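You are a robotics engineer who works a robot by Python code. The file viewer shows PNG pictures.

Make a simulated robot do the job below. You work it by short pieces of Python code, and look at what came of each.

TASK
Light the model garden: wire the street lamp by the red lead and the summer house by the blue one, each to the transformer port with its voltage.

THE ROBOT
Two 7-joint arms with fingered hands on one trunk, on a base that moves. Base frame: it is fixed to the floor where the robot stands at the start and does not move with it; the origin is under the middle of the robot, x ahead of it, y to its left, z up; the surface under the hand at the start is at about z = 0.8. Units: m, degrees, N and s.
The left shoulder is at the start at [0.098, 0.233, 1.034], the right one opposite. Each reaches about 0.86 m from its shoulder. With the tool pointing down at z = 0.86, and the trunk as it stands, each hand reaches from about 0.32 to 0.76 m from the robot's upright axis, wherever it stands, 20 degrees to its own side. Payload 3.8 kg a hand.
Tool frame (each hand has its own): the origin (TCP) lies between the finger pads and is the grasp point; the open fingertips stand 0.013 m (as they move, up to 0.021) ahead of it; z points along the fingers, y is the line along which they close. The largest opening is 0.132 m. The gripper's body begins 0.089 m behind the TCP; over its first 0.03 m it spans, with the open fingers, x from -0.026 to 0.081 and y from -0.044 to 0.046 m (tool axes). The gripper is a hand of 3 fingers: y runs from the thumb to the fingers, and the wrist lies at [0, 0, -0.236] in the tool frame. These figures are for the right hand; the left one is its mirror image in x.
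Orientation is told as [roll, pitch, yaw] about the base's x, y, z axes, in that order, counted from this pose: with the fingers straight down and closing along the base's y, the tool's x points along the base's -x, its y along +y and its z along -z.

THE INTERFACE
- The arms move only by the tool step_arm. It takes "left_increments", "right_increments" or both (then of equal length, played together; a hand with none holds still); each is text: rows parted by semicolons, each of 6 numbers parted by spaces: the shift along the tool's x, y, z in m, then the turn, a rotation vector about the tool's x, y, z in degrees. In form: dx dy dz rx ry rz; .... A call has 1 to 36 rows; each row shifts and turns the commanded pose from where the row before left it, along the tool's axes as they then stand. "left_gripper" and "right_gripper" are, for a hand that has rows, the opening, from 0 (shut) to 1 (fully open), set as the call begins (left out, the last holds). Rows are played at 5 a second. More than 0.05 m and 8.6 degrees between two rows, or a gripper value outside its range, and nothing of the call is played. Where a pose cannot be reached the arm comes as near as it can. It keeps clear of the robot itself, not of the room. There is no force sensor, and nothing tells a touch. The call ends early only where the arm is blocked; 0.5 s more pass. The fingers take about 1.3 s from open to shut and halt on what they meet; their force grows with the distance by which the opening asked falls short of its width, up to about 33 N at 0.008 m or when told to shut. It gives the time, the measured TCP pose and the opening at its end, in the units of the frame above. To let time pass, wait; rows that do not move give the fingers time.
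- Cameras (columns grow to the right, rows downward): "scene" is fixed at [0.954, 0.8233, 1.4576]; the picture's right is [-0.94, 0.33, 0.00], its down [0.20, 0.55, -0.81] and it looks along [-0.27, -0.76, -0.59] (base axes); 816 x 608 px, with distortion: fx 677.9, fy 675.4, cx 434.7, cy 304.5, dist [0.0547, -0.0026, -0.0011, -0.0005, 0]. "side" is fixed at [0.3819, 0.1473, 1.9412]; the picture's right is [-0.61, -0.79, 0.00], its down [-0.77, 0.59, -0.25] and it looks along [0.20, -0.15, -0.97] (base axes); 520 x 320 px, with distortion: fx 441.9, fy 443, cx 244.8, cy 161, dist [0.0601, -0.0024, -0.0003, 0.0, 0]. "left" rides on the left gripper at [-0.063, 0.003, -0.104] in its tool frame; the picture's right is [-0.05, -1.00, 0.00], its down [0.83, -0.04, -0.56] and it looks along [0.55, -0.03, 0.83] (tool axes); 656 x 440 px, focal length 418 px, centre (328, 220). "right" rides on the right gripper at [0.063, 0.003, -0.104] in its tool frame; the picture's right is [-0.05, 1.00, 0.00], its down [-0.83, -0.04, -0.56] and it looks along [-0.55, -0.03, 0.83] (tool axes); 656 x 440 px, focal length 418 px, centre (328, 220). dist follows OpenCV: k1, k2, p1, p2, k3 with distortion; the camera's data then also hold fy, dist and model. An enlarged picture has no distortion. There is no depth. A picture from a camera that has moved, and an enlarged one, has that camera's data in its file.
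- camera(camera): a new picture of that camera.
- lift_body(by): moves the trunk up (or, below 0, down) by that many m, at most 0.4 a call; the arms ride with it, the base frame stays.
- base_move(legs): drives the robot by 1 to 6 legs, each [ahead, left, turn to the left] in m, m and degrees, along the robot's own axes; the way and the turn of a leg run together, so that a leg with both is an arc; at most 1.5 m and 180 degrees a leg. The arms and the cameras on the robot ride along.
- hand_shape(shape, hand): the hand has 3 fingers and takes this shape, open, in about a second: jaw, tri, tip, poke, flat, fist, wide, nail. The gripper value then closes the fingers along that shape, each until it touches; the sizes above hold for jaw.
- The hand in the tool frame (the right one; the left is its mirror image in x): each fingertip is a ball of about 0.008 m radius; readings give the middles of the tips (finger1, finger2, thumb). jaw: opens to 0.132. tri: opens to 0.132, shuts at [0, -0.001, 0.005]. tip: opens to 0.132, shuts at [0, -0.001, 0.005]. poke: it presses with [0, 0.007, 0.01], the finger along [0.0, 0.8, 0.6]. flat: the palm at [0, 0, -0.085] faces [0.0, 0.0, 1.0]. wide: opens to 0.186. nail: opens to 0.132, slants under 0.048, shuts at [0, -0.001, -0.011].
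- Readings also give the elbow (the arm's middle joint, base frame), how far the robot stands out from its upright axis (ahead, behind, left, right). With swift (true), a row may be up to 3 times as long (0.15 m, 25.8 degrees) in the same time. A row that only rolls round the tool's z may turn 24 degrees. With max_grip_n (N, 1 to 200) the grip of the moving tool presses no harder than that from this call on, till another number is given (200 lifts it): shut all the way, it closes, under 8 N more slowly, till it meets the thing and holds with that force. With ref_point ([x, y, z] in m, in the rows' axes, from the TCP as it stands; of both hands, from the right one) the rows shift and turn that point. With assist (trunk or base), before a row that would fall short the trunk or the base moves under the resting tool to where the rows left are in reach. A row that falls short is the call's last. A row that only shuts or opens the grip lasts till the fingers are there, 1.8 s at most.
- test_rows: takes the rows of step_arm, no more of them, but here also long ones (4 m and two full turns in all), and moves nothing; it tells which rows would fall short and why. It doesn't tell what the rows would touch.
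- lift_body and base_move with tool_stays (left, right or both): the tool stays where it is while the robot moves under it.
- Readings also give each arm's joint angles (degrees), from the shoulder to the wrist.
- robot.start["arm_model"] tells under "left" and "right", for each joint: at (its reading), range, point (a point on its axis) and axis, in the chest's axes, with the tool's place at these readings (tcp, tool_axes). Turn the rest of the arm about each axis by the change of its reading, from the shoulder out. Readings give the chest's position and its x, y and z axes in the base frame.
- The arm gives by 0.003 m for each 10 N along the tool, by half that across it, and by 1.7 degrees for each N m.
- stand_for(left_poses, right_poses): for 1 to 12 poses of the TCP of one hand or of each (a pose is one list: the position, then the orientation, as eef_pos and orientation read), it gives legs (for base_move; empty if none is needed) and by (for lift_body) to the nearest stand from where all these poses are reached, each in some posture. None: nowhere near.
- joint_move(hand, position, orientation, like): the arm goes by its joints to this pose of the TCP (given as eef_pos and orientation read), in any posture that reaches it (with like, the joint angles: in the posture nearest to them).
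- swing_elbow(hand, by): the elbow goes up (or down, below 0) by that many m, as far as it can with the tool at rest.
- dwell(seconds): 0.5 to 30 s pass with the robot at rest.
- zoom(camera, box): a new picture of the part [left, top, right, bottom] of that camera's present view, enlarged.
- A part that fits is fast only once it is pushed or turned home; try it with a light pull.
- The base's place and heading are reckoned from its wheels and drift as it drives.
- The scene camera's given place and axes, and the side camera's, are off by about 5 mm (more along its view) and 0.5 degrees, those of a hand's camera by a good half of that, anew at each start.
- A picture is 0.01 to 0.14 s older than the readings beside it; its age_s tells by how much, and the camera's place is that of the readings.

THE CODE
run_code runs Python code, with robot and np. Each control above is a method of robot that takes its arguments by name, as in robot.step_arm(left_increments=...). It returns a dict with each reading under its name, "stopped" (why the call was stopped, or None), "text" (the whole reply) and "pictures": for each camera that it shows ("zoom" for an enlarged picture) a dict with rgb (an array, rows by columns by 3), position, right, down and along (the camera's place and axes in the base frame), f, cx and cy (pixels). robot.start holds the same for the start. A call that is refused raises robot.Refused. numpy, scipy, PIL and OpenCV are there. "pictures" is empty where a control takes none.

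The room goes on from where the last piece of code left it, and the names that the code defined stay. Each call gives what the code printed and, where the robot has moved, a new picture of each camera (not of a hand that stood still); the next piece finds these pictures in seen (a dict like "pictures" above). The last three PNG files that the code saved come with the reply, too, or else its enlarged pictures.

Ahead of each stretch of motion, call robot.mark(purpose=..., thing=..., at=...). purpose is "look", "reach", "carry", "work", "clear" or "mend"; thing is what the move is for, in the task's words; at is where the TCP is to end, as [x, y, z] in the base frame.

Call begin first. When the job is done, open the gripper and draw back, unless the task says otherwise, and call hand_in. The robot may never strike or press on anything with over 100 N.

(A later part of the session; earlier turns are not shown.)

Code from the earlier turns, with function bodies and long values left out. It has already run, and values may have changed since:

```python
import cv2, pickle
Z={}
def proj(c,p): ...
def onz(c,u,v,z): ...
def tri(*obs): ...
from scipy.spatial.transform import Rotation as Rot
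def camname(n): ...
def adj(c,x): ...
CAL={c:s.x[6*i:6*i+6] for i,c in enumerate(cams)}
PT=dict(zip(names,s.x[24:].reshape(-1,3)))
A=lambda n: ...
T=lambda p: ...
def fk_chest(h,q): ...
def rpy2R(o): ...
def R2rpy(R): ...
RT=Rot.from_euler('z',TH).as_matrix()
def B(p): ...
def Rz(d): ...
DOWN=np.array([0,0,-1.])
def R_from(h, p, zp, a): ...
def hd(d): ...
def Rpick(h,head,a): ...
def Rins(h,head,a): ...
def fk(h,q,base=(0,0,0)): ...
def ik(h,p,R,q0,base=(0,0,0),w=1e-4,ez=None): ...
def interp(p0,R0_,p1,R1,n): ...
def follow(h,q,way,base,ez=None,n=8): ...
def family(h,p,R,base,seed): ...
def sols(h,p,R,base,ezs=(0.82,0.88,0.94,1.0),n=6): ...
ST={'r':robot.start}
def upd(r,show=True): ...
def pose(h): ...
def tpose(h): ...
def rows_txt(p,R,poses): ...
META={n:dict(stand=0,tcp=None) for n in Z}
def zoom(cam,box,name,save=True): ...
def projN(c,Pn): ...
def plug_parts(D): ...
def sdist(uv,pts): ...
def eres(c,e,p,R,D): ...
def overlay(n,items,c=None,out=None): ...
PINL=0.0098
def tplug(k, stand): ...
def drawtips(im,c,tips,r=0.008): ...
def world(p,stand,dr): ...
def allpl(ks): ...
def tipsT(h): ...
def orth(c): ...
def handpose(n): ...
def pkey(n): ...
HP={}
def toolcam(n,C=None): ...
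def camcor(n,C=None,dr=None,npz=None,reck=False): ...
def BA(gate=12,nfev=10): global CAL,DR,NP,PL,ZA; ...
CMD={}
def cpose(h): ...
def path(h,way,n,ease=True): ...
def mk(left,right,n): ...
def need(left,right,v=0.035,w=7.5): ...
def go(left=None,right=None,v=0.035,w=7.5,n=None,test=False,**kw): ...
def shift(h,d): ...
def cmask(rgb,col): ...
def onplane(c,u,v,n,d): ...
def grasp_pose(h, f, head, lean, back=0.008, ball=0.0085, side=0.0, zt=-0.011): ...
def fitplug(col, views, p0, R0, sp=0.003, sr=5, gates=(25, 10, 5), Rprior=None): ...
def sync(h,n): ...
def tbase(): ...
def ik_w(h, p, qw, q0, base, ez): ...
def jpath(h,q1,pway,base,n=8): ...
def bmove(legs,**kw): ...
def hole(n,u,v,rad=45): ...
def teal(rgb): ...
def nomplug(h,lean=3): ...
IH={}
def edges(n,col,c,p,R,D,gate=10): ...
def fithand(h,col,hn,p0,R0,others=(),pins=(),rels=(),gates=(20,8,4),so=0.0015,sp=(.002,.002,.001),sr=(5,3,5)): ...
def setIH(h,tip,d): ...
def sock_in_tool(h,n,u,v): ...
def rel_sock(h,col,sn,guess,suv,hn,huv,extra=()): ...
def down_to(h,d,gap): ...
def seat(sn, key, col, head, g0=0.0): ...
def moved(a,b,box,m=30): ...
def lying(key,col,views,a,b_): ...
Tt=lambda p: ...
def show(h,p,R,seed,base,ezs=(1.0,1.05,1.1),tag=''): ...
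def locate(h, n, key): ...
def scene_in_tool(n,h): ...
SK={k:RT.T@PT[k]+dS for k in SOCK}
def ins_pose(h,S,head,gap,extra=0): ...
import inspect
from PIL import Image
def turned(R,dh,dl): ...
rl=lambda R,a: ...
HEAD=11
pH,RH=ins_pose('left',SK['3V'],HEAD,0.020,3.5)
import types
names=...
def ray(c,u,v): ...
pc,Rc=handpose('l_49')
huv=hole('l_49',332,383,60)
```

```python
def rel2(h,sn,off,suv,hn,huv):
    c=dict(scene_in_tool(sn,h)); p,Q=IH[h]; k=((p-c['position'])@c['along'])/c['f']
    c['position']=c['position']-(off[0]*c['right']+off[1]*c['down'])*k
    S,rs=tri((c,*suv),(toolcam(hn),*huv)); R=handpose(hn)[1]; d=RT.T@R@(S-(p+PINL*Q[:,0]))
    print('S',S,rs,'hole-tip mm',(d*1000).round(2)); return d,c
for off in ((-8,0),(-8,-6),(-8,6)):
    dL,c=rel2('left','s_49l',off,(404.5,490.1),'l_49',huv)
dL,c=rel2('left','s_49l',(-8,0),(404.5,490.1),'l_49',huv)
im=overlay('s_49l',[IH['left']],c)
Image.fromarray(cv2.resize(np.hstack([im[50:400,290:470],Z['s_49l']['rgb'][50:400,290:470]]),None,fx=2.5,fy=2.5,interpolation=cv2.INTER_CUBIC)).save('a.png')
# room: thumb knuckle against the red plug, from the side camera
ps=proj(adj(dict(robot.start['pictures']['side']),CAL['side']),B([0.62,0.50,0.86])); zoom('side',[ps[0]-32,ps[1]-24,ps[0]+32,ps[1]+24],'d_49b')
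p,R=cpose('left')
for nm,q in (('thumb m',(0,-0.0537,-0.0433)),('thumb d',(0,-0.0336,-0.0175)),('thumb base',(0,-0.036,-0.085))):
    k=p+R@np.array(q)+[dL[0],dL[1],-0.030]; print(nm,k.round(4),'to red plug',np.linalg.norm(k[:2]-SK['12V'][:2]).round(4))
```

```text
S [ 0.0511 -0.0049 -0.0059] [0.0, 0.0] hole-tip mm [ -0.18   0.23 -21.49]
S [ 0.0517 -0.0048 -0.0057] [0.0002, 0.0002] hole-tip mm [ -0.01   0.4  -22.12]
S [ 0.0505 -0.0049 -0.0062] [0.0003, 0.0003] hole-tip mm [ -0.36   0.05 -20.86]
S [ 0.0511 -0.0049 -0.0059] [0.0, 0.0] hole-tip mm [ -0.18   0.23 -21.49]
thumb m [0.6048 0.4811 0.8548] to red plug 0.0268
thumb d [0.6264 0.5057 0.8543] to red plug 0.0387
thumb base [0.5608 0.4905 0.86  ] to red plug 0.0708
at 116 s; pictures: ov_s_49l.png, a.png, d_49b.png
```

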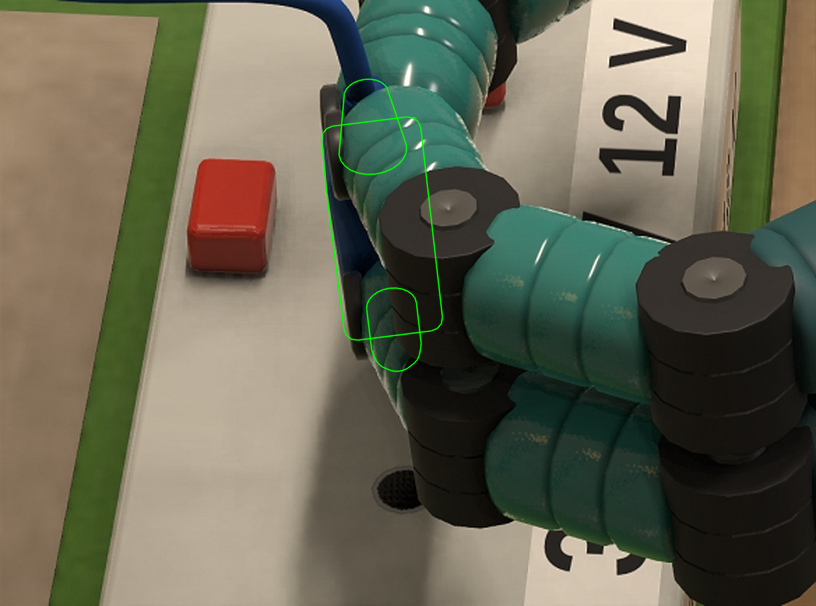

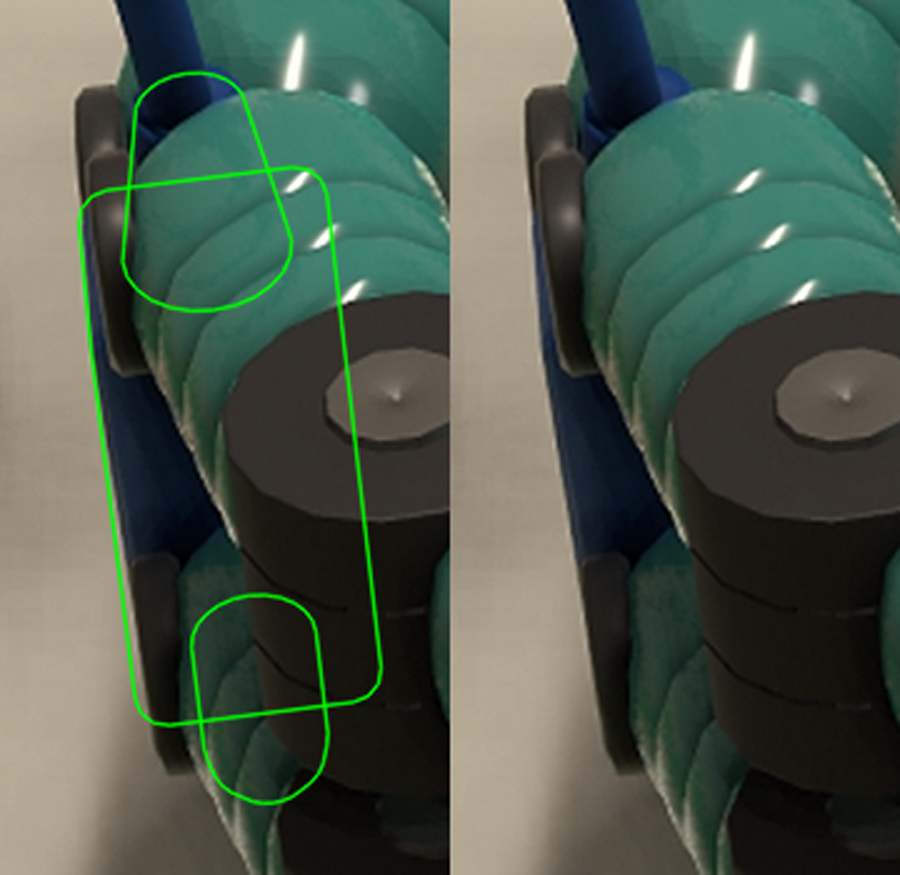

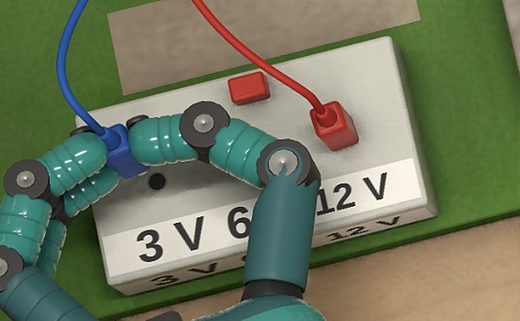

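```python
p,R=cpose('left'); pp,Q=IH['left']; tipL=pp+PINL*Q[:,0]
S3=p+R@tipL+np.array([-0.0003,0.0005,-0.0213]); print(S3)
way=[ins_pose('left',S3,HEAD,0.011,2.7),ins_pose('left',S3,HEAD,0.002,2.0)]
robot.mark(purpose='carry',thing='blue lead plug to the transformer 3 V port',at=list(B(way[-1][0])))
r=go(left=way,v=0.005)
zoom('left',[275,200,395,360],'l_50'); zoom('scene',[370,390,430,450],'s_50l')
ps=proj(adj(dict(robot.start['pictures']['side']),CAL['side']),B([0.56,0.54,0.86])); zoom('side',[ps[0]-52,ps[1]-40,ps[0]+52,ps[1]+40],'d_50')
```

```text
[0.6273 0.5397 0.8353]
rows 5 stopped None t 117.8
left T [0.6359 0.5412 0.867 ] read-cmd mm [-0.6 -0.9  0.3] deg [-0.1 -0.   0.1] w 0.0061 q [ 109.   55.  -98.  112.   -6.  -93. -160.] elb [0.35 0.76 1.02]
   tips [[-0.0115, 0.0092, -0.0116], [0.0118, 0.0097, -0.0109], [-0.0002, -0.0125, -0.0125]]
at 118 s; pictures: scene, left, side, l_50.png, s_50l.png, d_50.png
```

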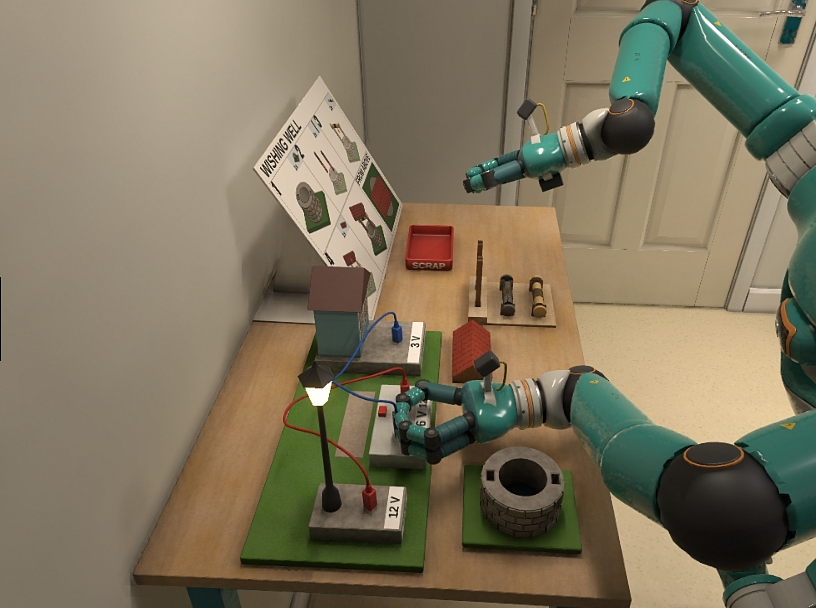

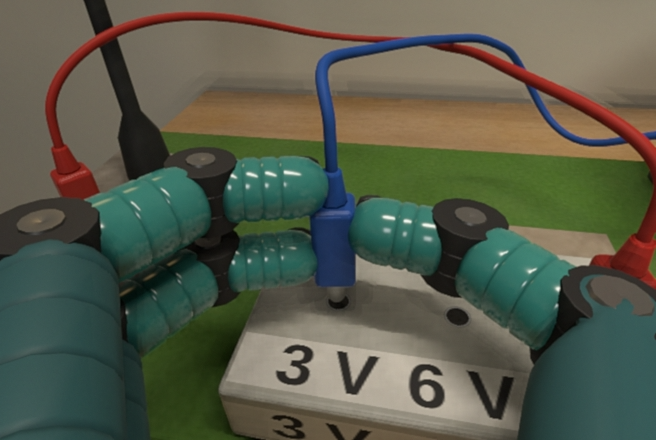

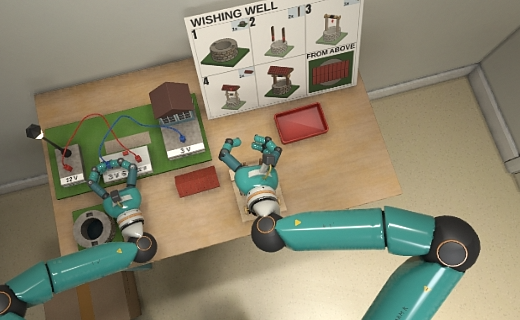

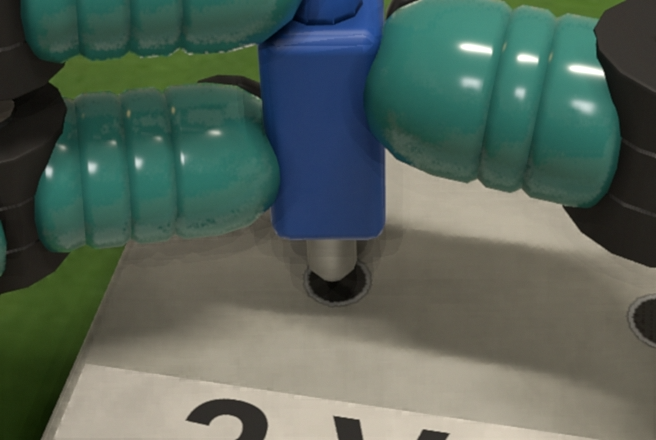

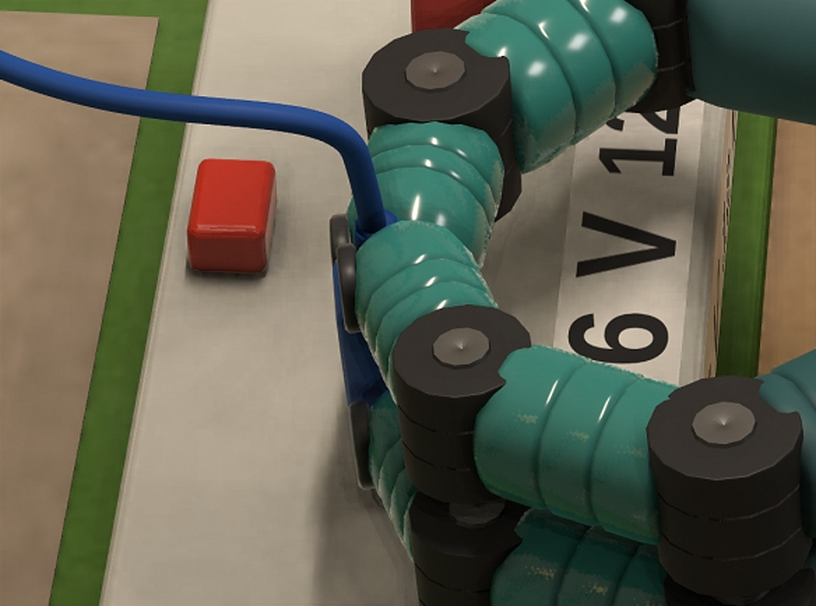

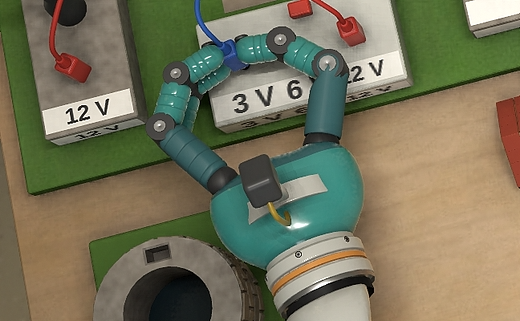

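```python
for off in ((-9,0),(-6,0)):
    dL,c=rel2('left','s_50l',off,(404.5,490.1),'l_50',(337,281.5))
dL,c=rel2('left','s_50l',(-7,0),(404.5,490.1),'l_50',(337,281.5))
im=overlay('s_50l',[IH['left']],c)
Image.fromarray(cv2.resize(np.hstack([im[180:530,290:470],Z['s_50l']['rgb'][180:530,290:470]]),None,fx=2.5,fy=2.5,interpolation=cv2.INTER_CUBIC)).save('a.png')
im=overlay('l_50',[IH['left']],toolcam('l_50'))
Image.fromarray(cv2.resize(im[210:330,265:405],None,fx=5,fy=5,interpolation=cv2.INTER_CUBIC)).save('b.png')
```

```text
S [ 0.0319 -0.0041 -0.0076] [0.0001, 0.0001] hole-tip mm [ 0.09 -0.75 -2.25]
S [ 0.032  -0.0042 -0.0073] [0.0001, 0.0001] hole-tip mm [ 0.38 -0.76 -2.42]
S [ 0.032  -0.0042 -0.0074] [0.0, 0.0] hole-tip mm [ 0.28 -0.76 -2.36]
at 118 s; pictures: a.png, ov_l_50.png, b.png
```

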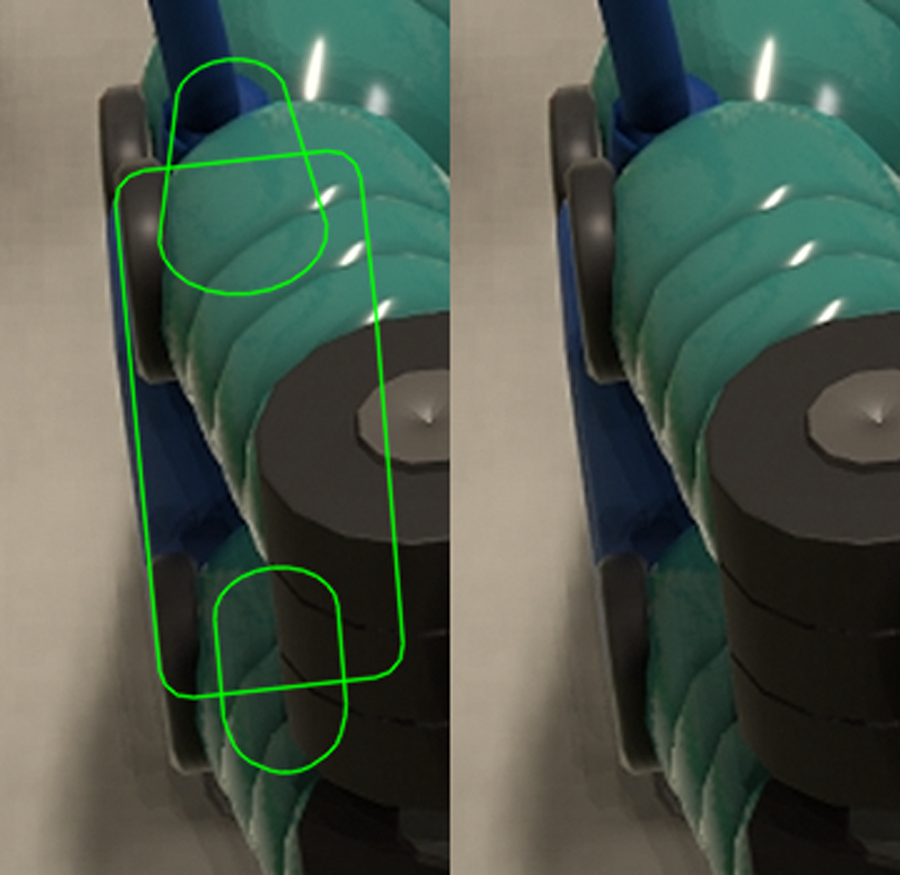

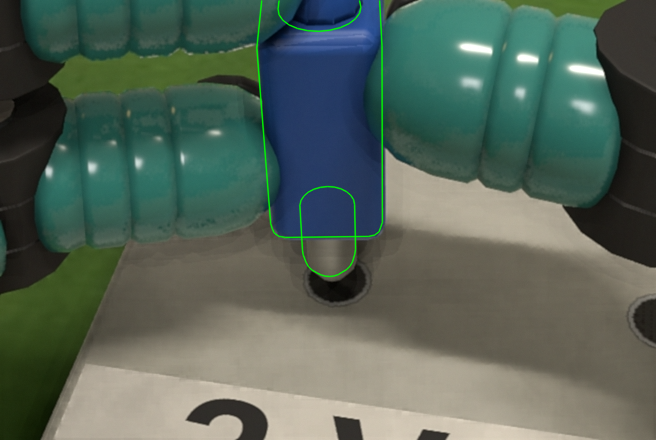

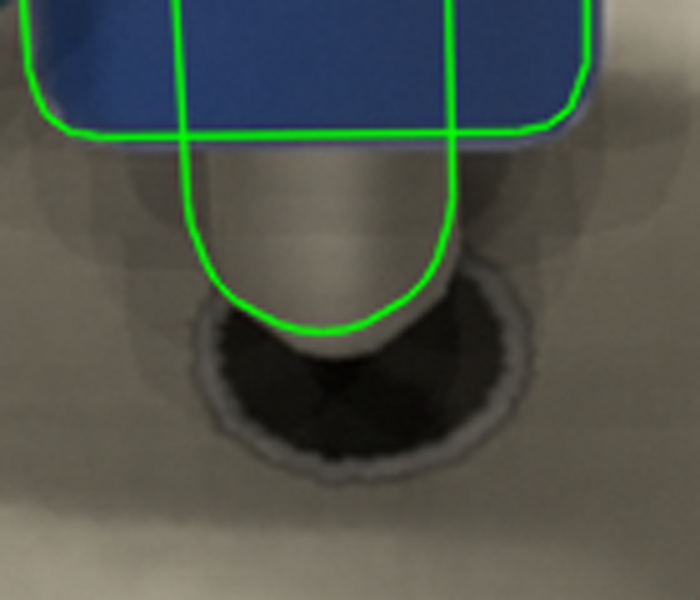

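```python
p,R=cpose('left'); top3=p+np.array([0.0001,-0.00045,-0.0022])
way=[(top3+[0,0,.0005],R),(top3-[0,0,.0135],R)]
robot.mark(purpose='work',thing='blue lead plug into the transformer 3 V port',at=list(B(way[-1][0])))
r=go(left=way,v=0.003,left_gripper=0.0,max_grip_n=24)
zoom('left',[275,200,395,360],'l_51'); zoom('scene',[370,390,430,450],'s_51l')
zoom('side',[ps[0]-52,ps[1]-40,ps[0]+52,ps[1]+40],'d_51')
```

```text
rows 7 stopped None t 119.9
left T [0.6347 0.54   0.8563] read-cmd mm [-1.9 -1.6  5.3] deg [-0.3 -0.5  0.1] w 0.0038 q [ 108.   54.  -99.  110.   -8.  -93. -159.] elb [0.35 0.75 1.01]
   tips [[-0.0123, 0.0076, -0.0119], [0.0118, 0.0097, -0.0109], [-0.0002, -0.0122, -0.0119]]
at 120 s; pictures: scene, left, side, l_51.png, s_51l.png, d_51.png
```

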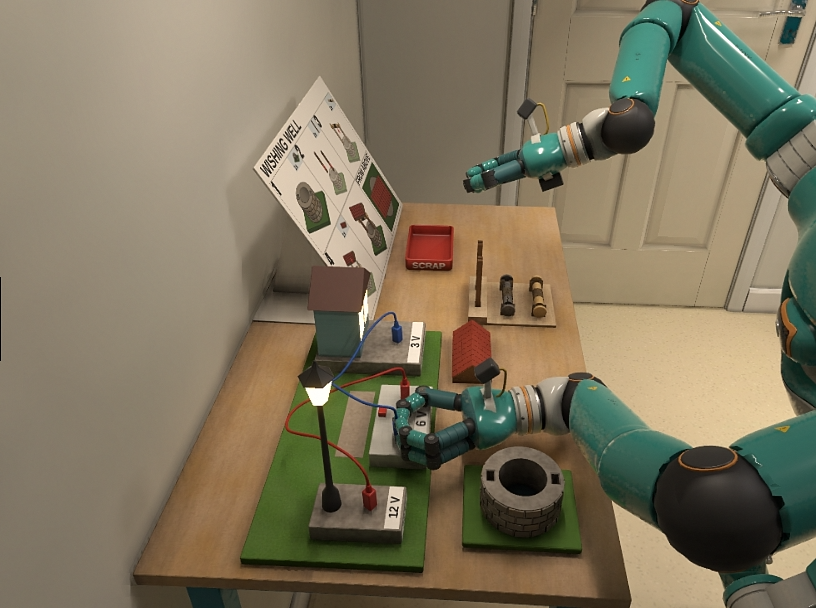

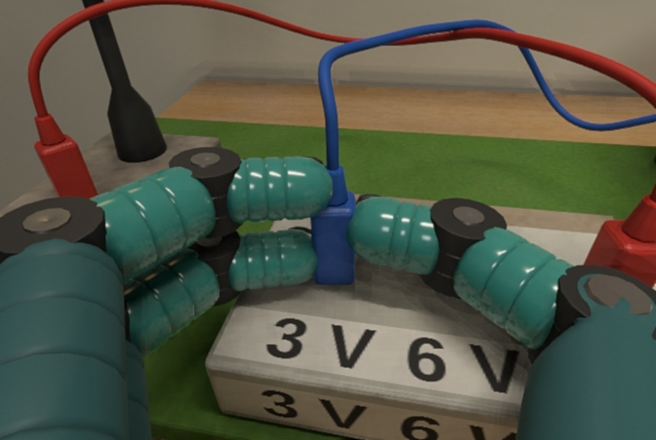

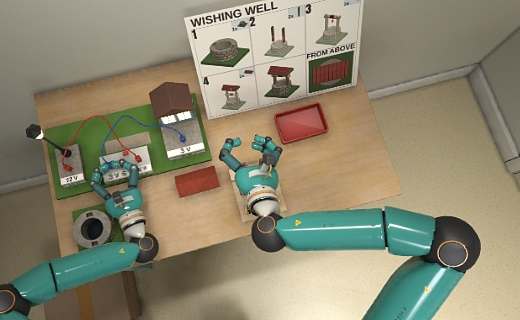

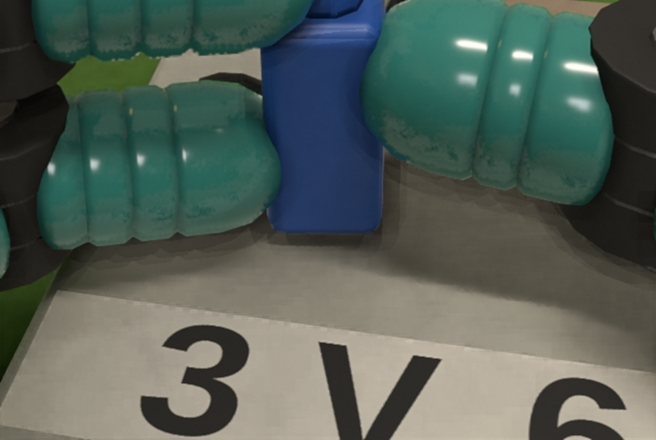

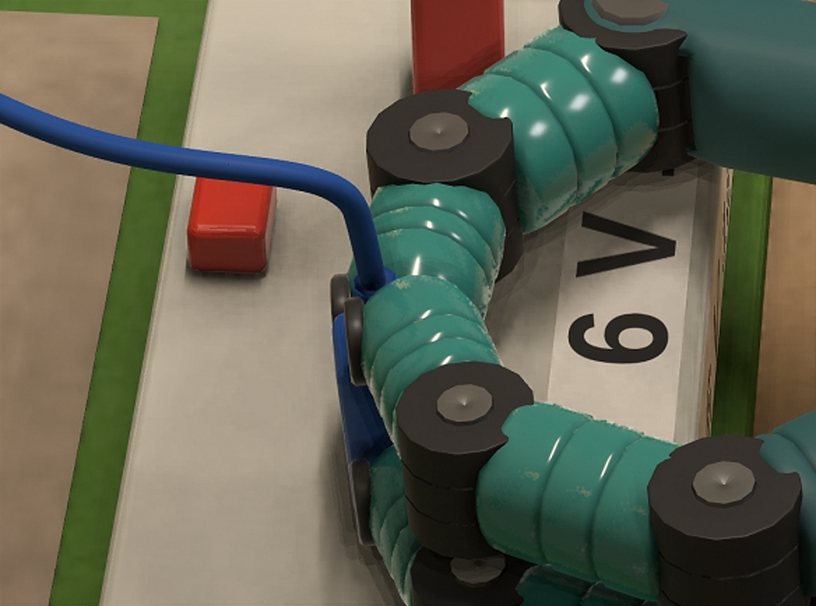

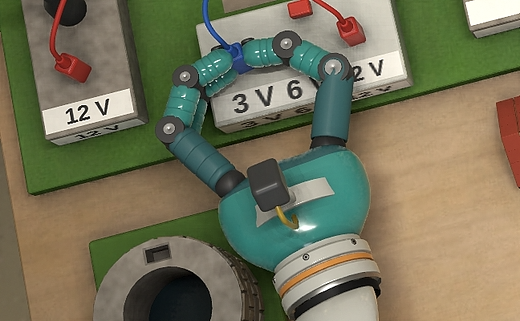

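```python
way=shift('left',[0,0,-0.0025])
robot.mark(purpose='work',thing='press the blue plug home in the 3 V port',at=list(B(way[-1][0])))
r=go(left=way,n=2)
zoom('left',[275,200,395,360],'l_52'); zoom('scene',[370,390,430,450],'s_52l')
print('plug',moved('s_51l','s_52l',(325,260,400,470)),'knuckle',moved('s_51l','s_52l',(400,360,530,450)))
Rs=RT@np.column_stack([DOWN,hd(HEAD),np.cross(DOWN,hd(HEAD))])
im=overlay('s_52l',[(PT['3V'],Rs)],camcor('s_52l'))
Image.fromarray(cv2.resize(np.hstack([im[230:580,290:470],Z['s_52l']['rgb'][230:580,290:470]]),None,fx=2.5,fy=2.5,interpolation=cv2.INTER_CUBIC)).save('a.png')
```

```text
rows 2 stopped None t 120.3
left T [0.6348 0.5401 0.8562] read-cmd mm [-1.8 -1.6  7.7] deg [-0.2 -0.5  0. ] w 0.0039 q [ 108.   54.  -99.  110.   -8.  -93. -158.] elb [0.35 0.75 1.01]
   tips [[-0.0123, 0.0076, -0.0119], [0.0118, 0.0097, -0.0109], [-0.0002, -0.0122, -0.0119]]
plug (np.int64(0), np.int64(1), 0.98) knuckle (np.int64(0), np.int64(2), 0.99)
at 120 s; pictures: scene, side, s_52l.png, ov_s_52l.png, a.png
```

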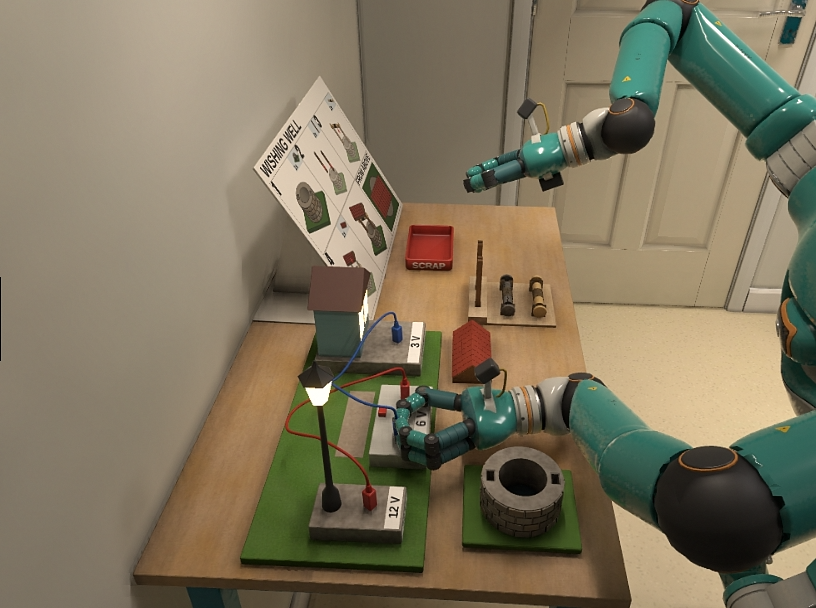

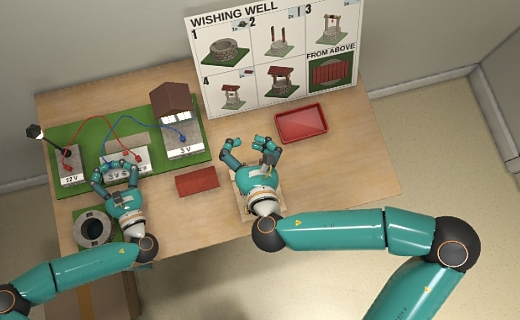

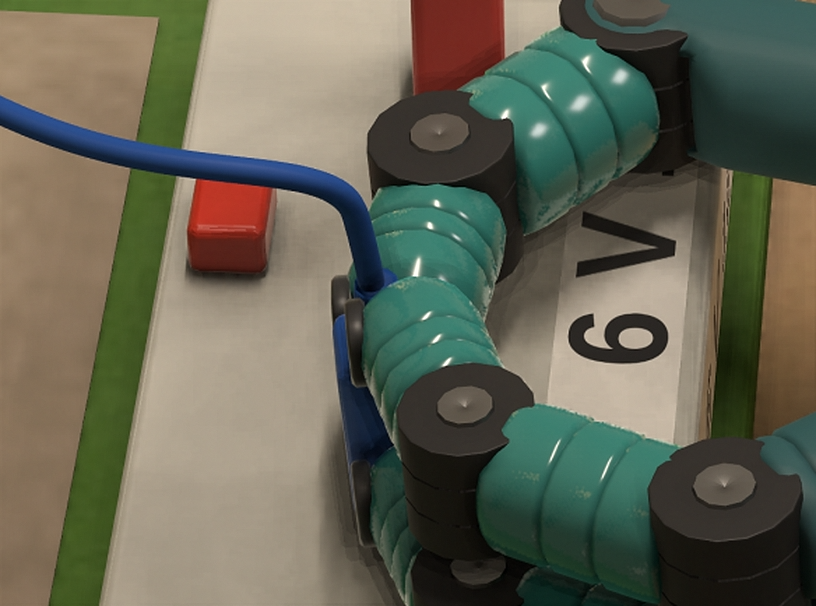

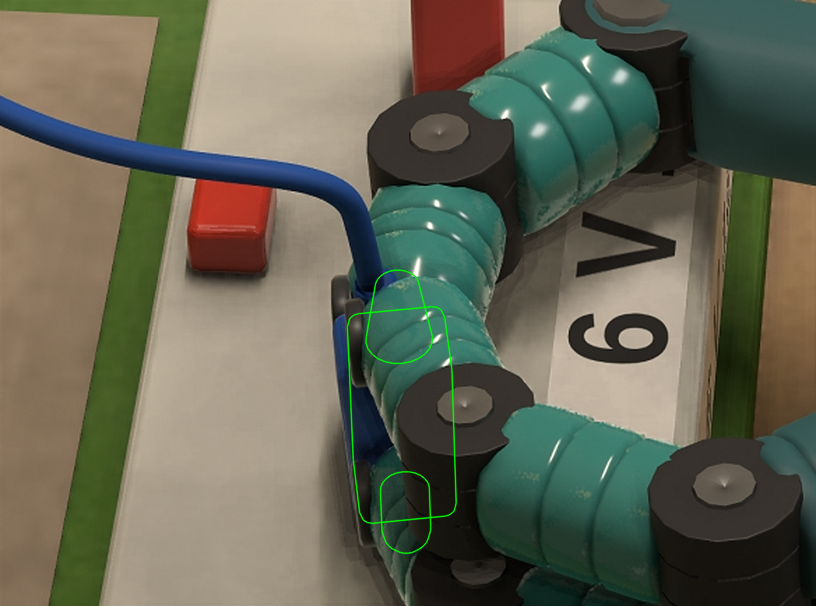

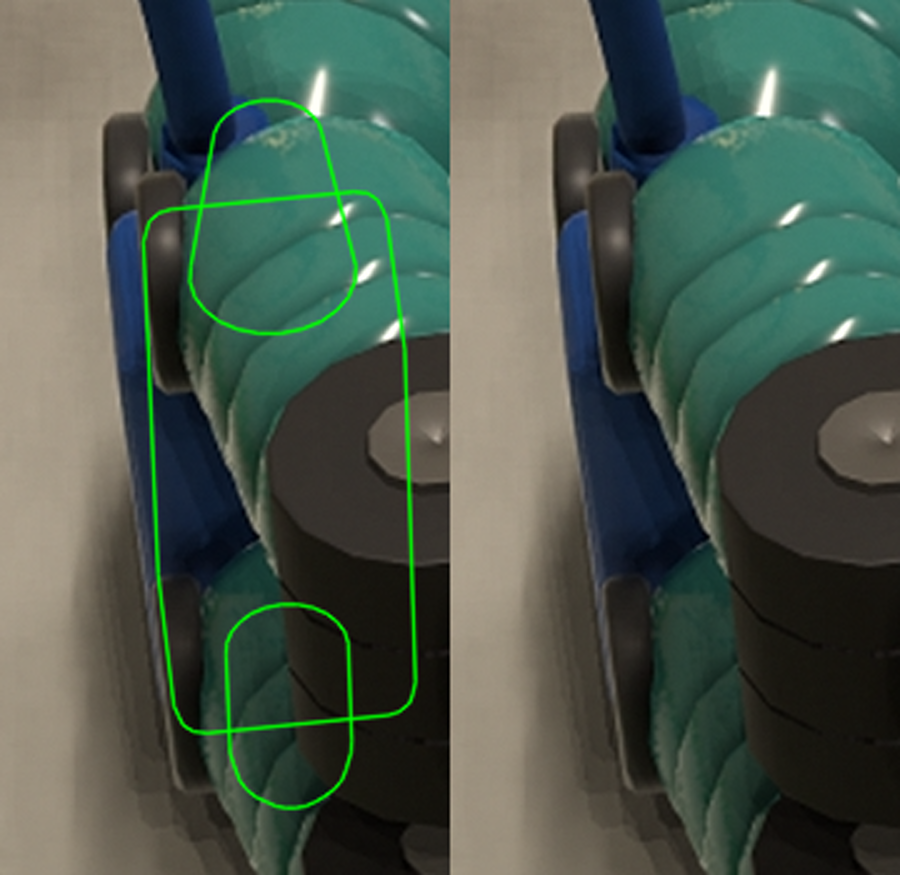

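```python
way=shift('left',[-0.0005,0,0.0088])
robot.mark(purpose='work',thing='light pull on the blue plug in the 3 V port',at=list(B(way[-1][0])))
r=go(left=way,n=3)
zoom('left',[275,200,395,360],'l_53'); zoom('scene',[370,390,430,450],'s_53l')
print('plug',moved('s_52l','s_53l',(325,260,400,470)),'knuckle',moved('s_52l','s_53l',(400,360,530,450)))
# plan the way out
p,R=cpose('left'); z=R[:,2]
W1=p-0.018*z+[0,0.001,.010]
WLo=[(W1,R),(W1+[-0.012,0,0.04],R),(np.array([0.585,0.55,0.97]),turned(R,-4,4)),(np.array([0.555,0.575,1.02]),turned(R,-14,12))]
q=np.array(ST['r']['left_joint angles'])
for pw,Rw in WLo:
    q,e,er,pts=ik('left',pw,Rw,q,tbase()); print(q.round(0),round(e,4),round(er,1),'wrist',pts[5].round(3),'elb',pts[3].round(2),'z',Rw[:,2].round(2))
print(robot.test_rows(**mk(WLo,None,need(WLo,None,0.02)))['text'])
```

```text
rows 3 stopped None t 121.1
left T [0.6343 0.5402 0.8564] read-cmd mm [-1.8 -1.4 -0.9] deg [-0.1  0.   0.1] w 0.0036 q [ 108.   54.  -98.  111.   -7.  -93. -159.] elb [0.34 0.76 1.01]
   tips [[-0.0123, 0.0076, -0.0119], [0.0126, 0.0096, -0.0101], [0.0001, -0.0126, -0.0119]]
plug (np.int64(3), np.int64(-1), 0.97) knuckle (np.int64(3), np.int64(-1), 0.98)
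[ 110.   55.  -98.  115.   -6.  -96. -160.] 0.0 0.0 wrist [0.387 0.494 0.883] elb [0.35 0.76 1.01] z [ 0.98  0.19 -0.06]
[ 113.   58.  -96.  121.   -2.  -98. -163.] 0.0 0.0 wrist [0.375 0.494 0.923] elb [0.34 0.77 1.03] z [ 0.98  0.19 -0.06]
[ 120.   68.  -91.  131.    9.  -93. -169.] 0.0 0.0 wrist [0.352 0.521 1.001] elb [0.31 0.81 1.08] z [ 0.98  0.12 -0.13]
[ 147.   85. -109.  138.   26.  -70. -172.] 0.0 0.0 wrist [0.328 0.587 1.083] elb [0.23 0.86 1.16] z [ 0.96 -0.05 -0.27]
every row is in reach
left fingertips at the last pose, as now bent (base frame): [[0.73, 0.324, 1.036], [0.728, 0.329, 1.012], [0.718, 0.307, 1.023]]
at 121 s; pictures: scene, side, l_53.png, s_53l.png
```

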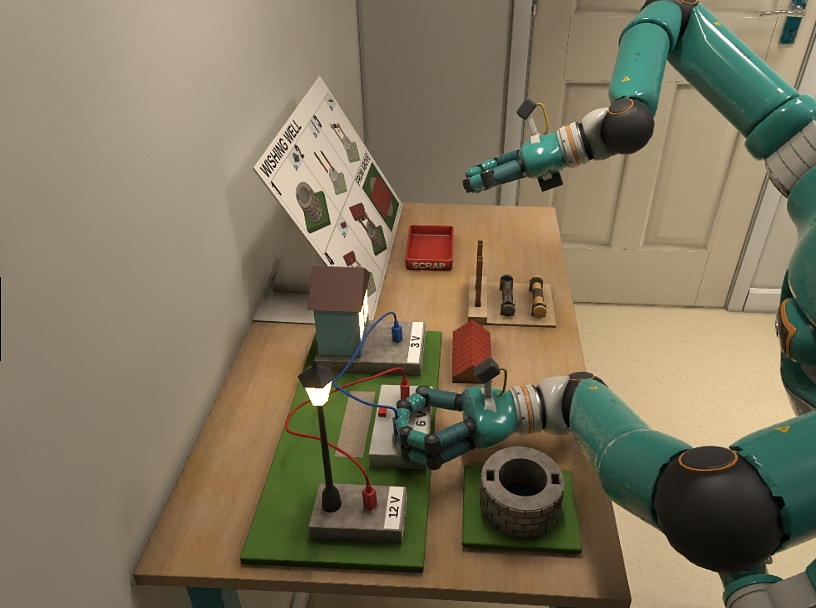

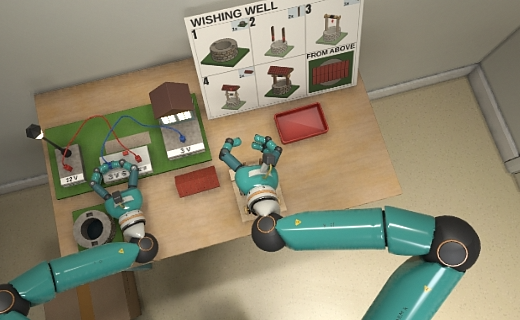

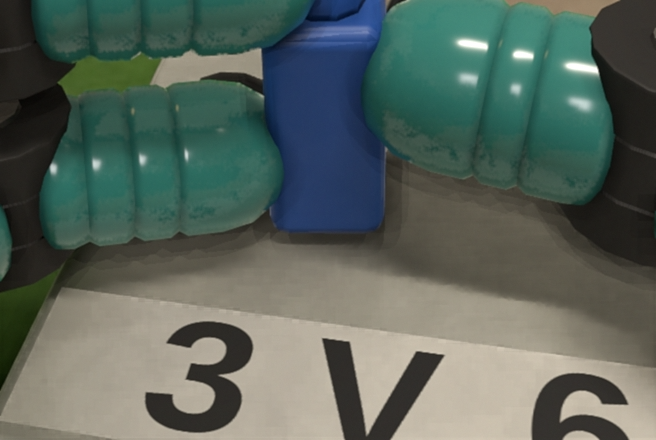

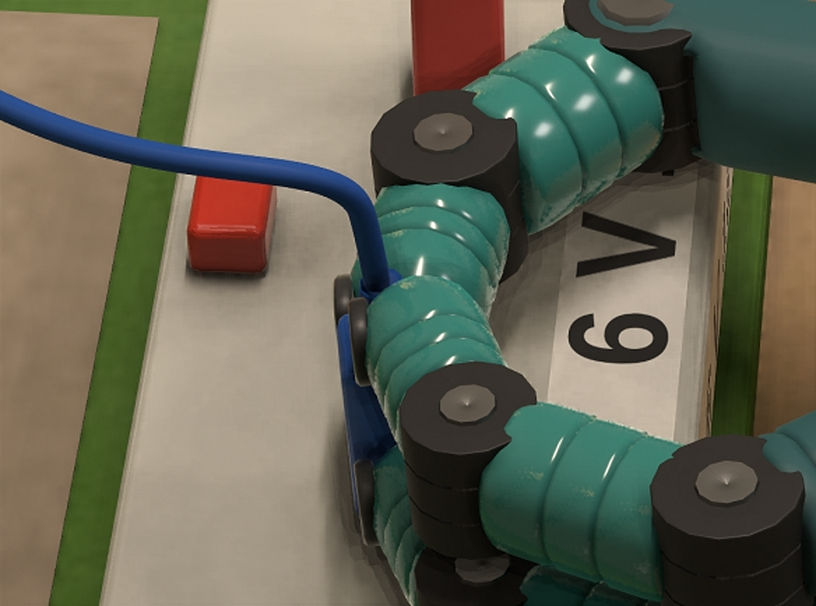

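```python
p,R=cpose('left'); z=R[:,2]
W1=p-0.011*z+[0,0,.013]
best=None
for sg in(1,-1):
    way=[(W1,R),(W1+[-0.016,0,0.035],R),(np.array([0.585,0.548,0.96]),rl(turned(R,-4,3),sg*4)),(np.array([0.555,0.58,1.02]),rl(turned(R,-16,12),sg*22))]
    q=np.array(ST['r']['left_joint angles'])
    for pw,Rw in way: q,e,er,pts=ik('left',pw,Rw,q,tbase())
    print(sg,q.round(0),e,er)
    if best is None or q[6]>best[0]: best=(q[6],way)
WLo=best[1]
txt=robot.test_rows(**mk(WLo,None,need(WLo,None,0.02)))['text']; print(txt)
assert 'every row is in reach' in txt
robot.mark(purpose='clear',thing='blue plug in the transformer 3 V port',at=list(B(WLo[-1][0])))
r=go(left=shift('left',[0,0,0]),n=3,left_gripper=0.16)
zoom('left',[0,0,656,440],'l_54')
if r['left_width']>0.017 and r['stopped'] is None:
    r=go(left=WLo[:3],v=0.018)
    if r['stopped'] is None:
        r=go(left=WLo[3:],right=shift('right',[0,0,0]),v=0.018,n=7,left_gripper=1.0,right_gripper=1.0)
zoom('scene',[240,250,600,520],'s_55'); zoom('side',[30,70,230,220],'d_55')
```

```text
1 [ 170.   76. -142.  138.   14.  -65. -172.] 0.008838612268905432 3.642396236706794
-1 [ 124.   89.  -82.  138.   28.  -70. -161.] 1.0819215507821509e-06 0.0006118846326056408
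every row is in reach
left fingertips at the last pose, as now bent (base frame): [[0.733, 0.332, 1.032], [0.727, 0.33, 1.009], [0.721, 0.312, 1.027]]
rows 3 stopped None t 122.5
left T [0.6342 0.541  0.8579] read-cmd mm [-1.9 -0.6  0.6] deg [-0.2 -0.2  0. ] w 0.022 q [ 108.   54.  -98.  111.   -7.  -93. -159.] elb [0.34 0.76 1.01]
   tips [[-0.0123, 0.0184, -0.0108], [0.0116, 0.0184, -0.0118], [-0.0003, -0.0198, -0.0119]]
rows 8 stopped None t 124.6
left T [0.5849 0.5482 0.9598] read-cmd mm [-0.1  0.2 -0.2] deg [ 0.1 -0.2 -0.1] w 0.022 q [ 121.   67.  -95.  131.    6.  -94. -162.] elb [0.32 0.8  1.08]
   tips [[-0.0123, 0.0184, -0.0108], [0.0116, 0.0184, -0.0118], [-0.0003, -0.0198, -0.0119]]
rows 7 stopped None t 126.3
left T [0.5549 0.5799 1.0208] read-cmd mm [-0.1 -0.1  0.8] deg [0.3 0.1 0.1] w 0.132 q [ 126.   89.  -85.  138.   27.  -70. -160.] elb [0.23 0.88 1.12]
   tips [[-0.0122, 0.074, 0.0042], [0.0118, 0.074, 0.0051], [-0.0004, -0.0767, 0.0044]]
right T [0.5591 0.1991 1.0198] read-cmd mm [-0.9 -0.9 -0.2] deg [ 0.  -0.3  0.1] w 0.1319 q [ 153.   79. -109.  132.   43.  -73. -150.] elb [ 0.24 -0.06  1.19]
   tips [[0.012, 0.0735, 0.0061], [-0.0126, 0.0738, 0.0055], [0.0003, -0.0751, 0.0052]]
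at 126 s; pictures: scene, right, left, side, l_54.png, s_55.png, d_55.png
```

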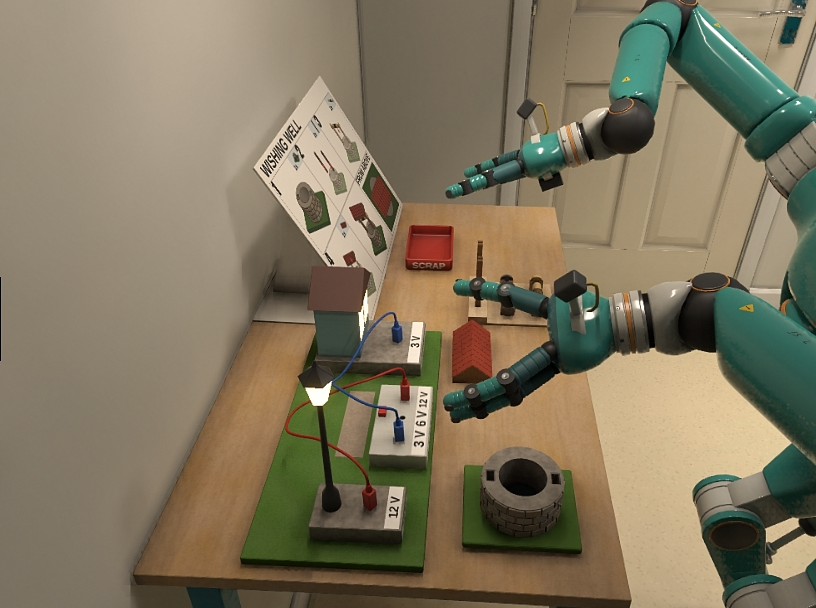

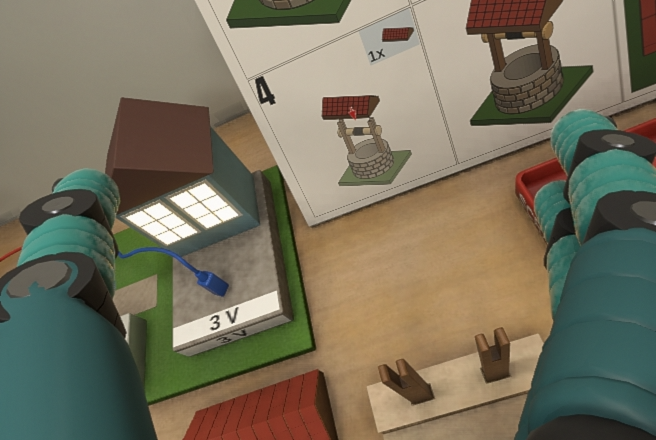

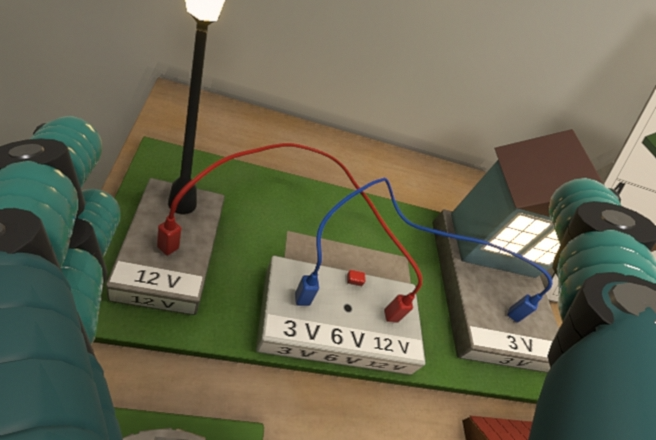

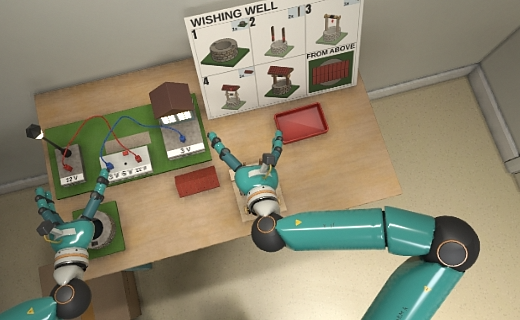

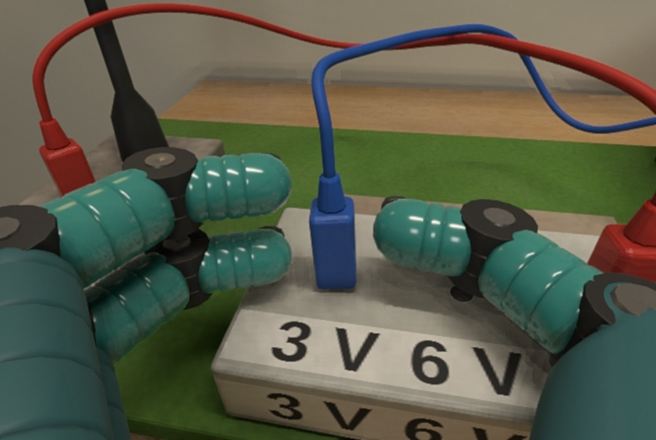

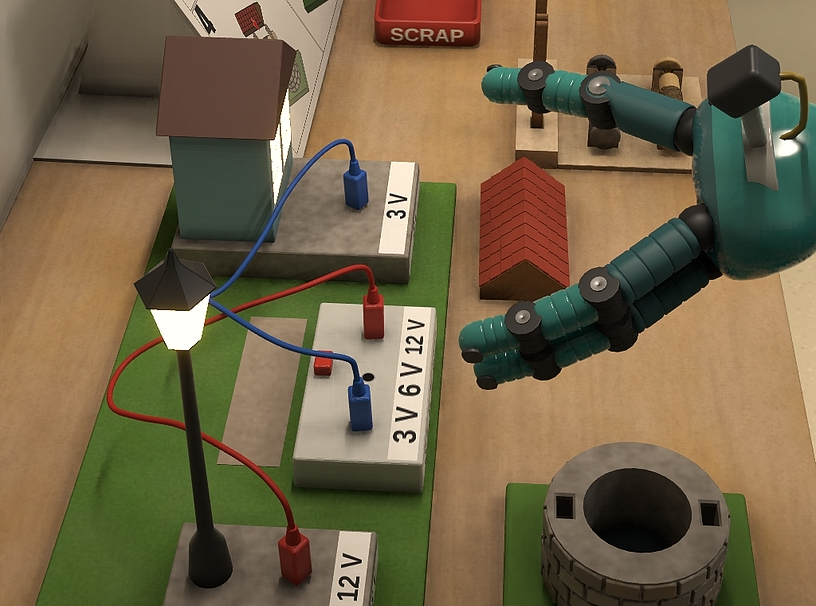

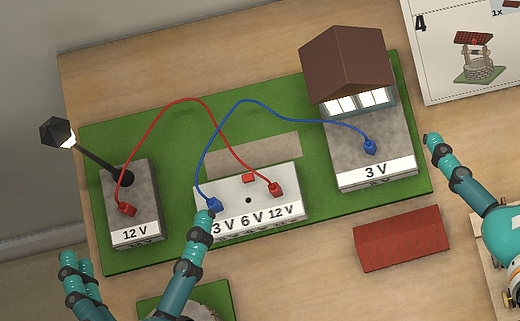

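```python
ims=[]
for key,col,head in (('lamp','R',-10),('12V','R',-20),('3V','B',HEAD),('house','B',-35)):
    u,v=proj(adj(dict(robot.start['pictures']['scene']),CAL['scene']),PT[key]+[0,0,0.015])
    n_='s_56'+key; zoom('scene',[u-28,v-24,u+28,v+24],n_,save=False)
    try: seat(n_,key,col,head)
    except Exception as e: print(key,e)
    a=Z[n_]['rgb']; w=a.shape[1]; ims.append(a[:,w//2-150:w//2+150])
Image.fromarray(np.hstack([i[:min(j.shape[0] for j in ims)] for i in ims])).save('plugs.png')
now=robot.camera(camera='side')['pictures']['side']['rgb']; now2=robot.camera(camera='scene')['pictures']['scene']['rgb']
Image.fromarray(np.vstack([robot.start['pictures']['side']['rgb'],now])).resize((1040,1280)).save('cmp_side.png')
Image.fromarray(np.hstack([robot.start['pictures']['scene']['rgb'][60:608,120:680],now2[60:608,120:680]])).save('cmp_scene.png')
```

```text
lamp gap mm 0.06 tilt [25.7 -0.6 -1. ] 359
12V gap mm 0.17 tilt [-27.3   0.1   0.2] 212
3V gap mm 0.23 tilt [ 2.5 -2.3 -2.1] 328
house gap mm 0.48 tilt [-3.8 -1.5 -1.4] 303
at 126 s; pictures: plugs.png, cmp_side.png, cmp_scene.png
```

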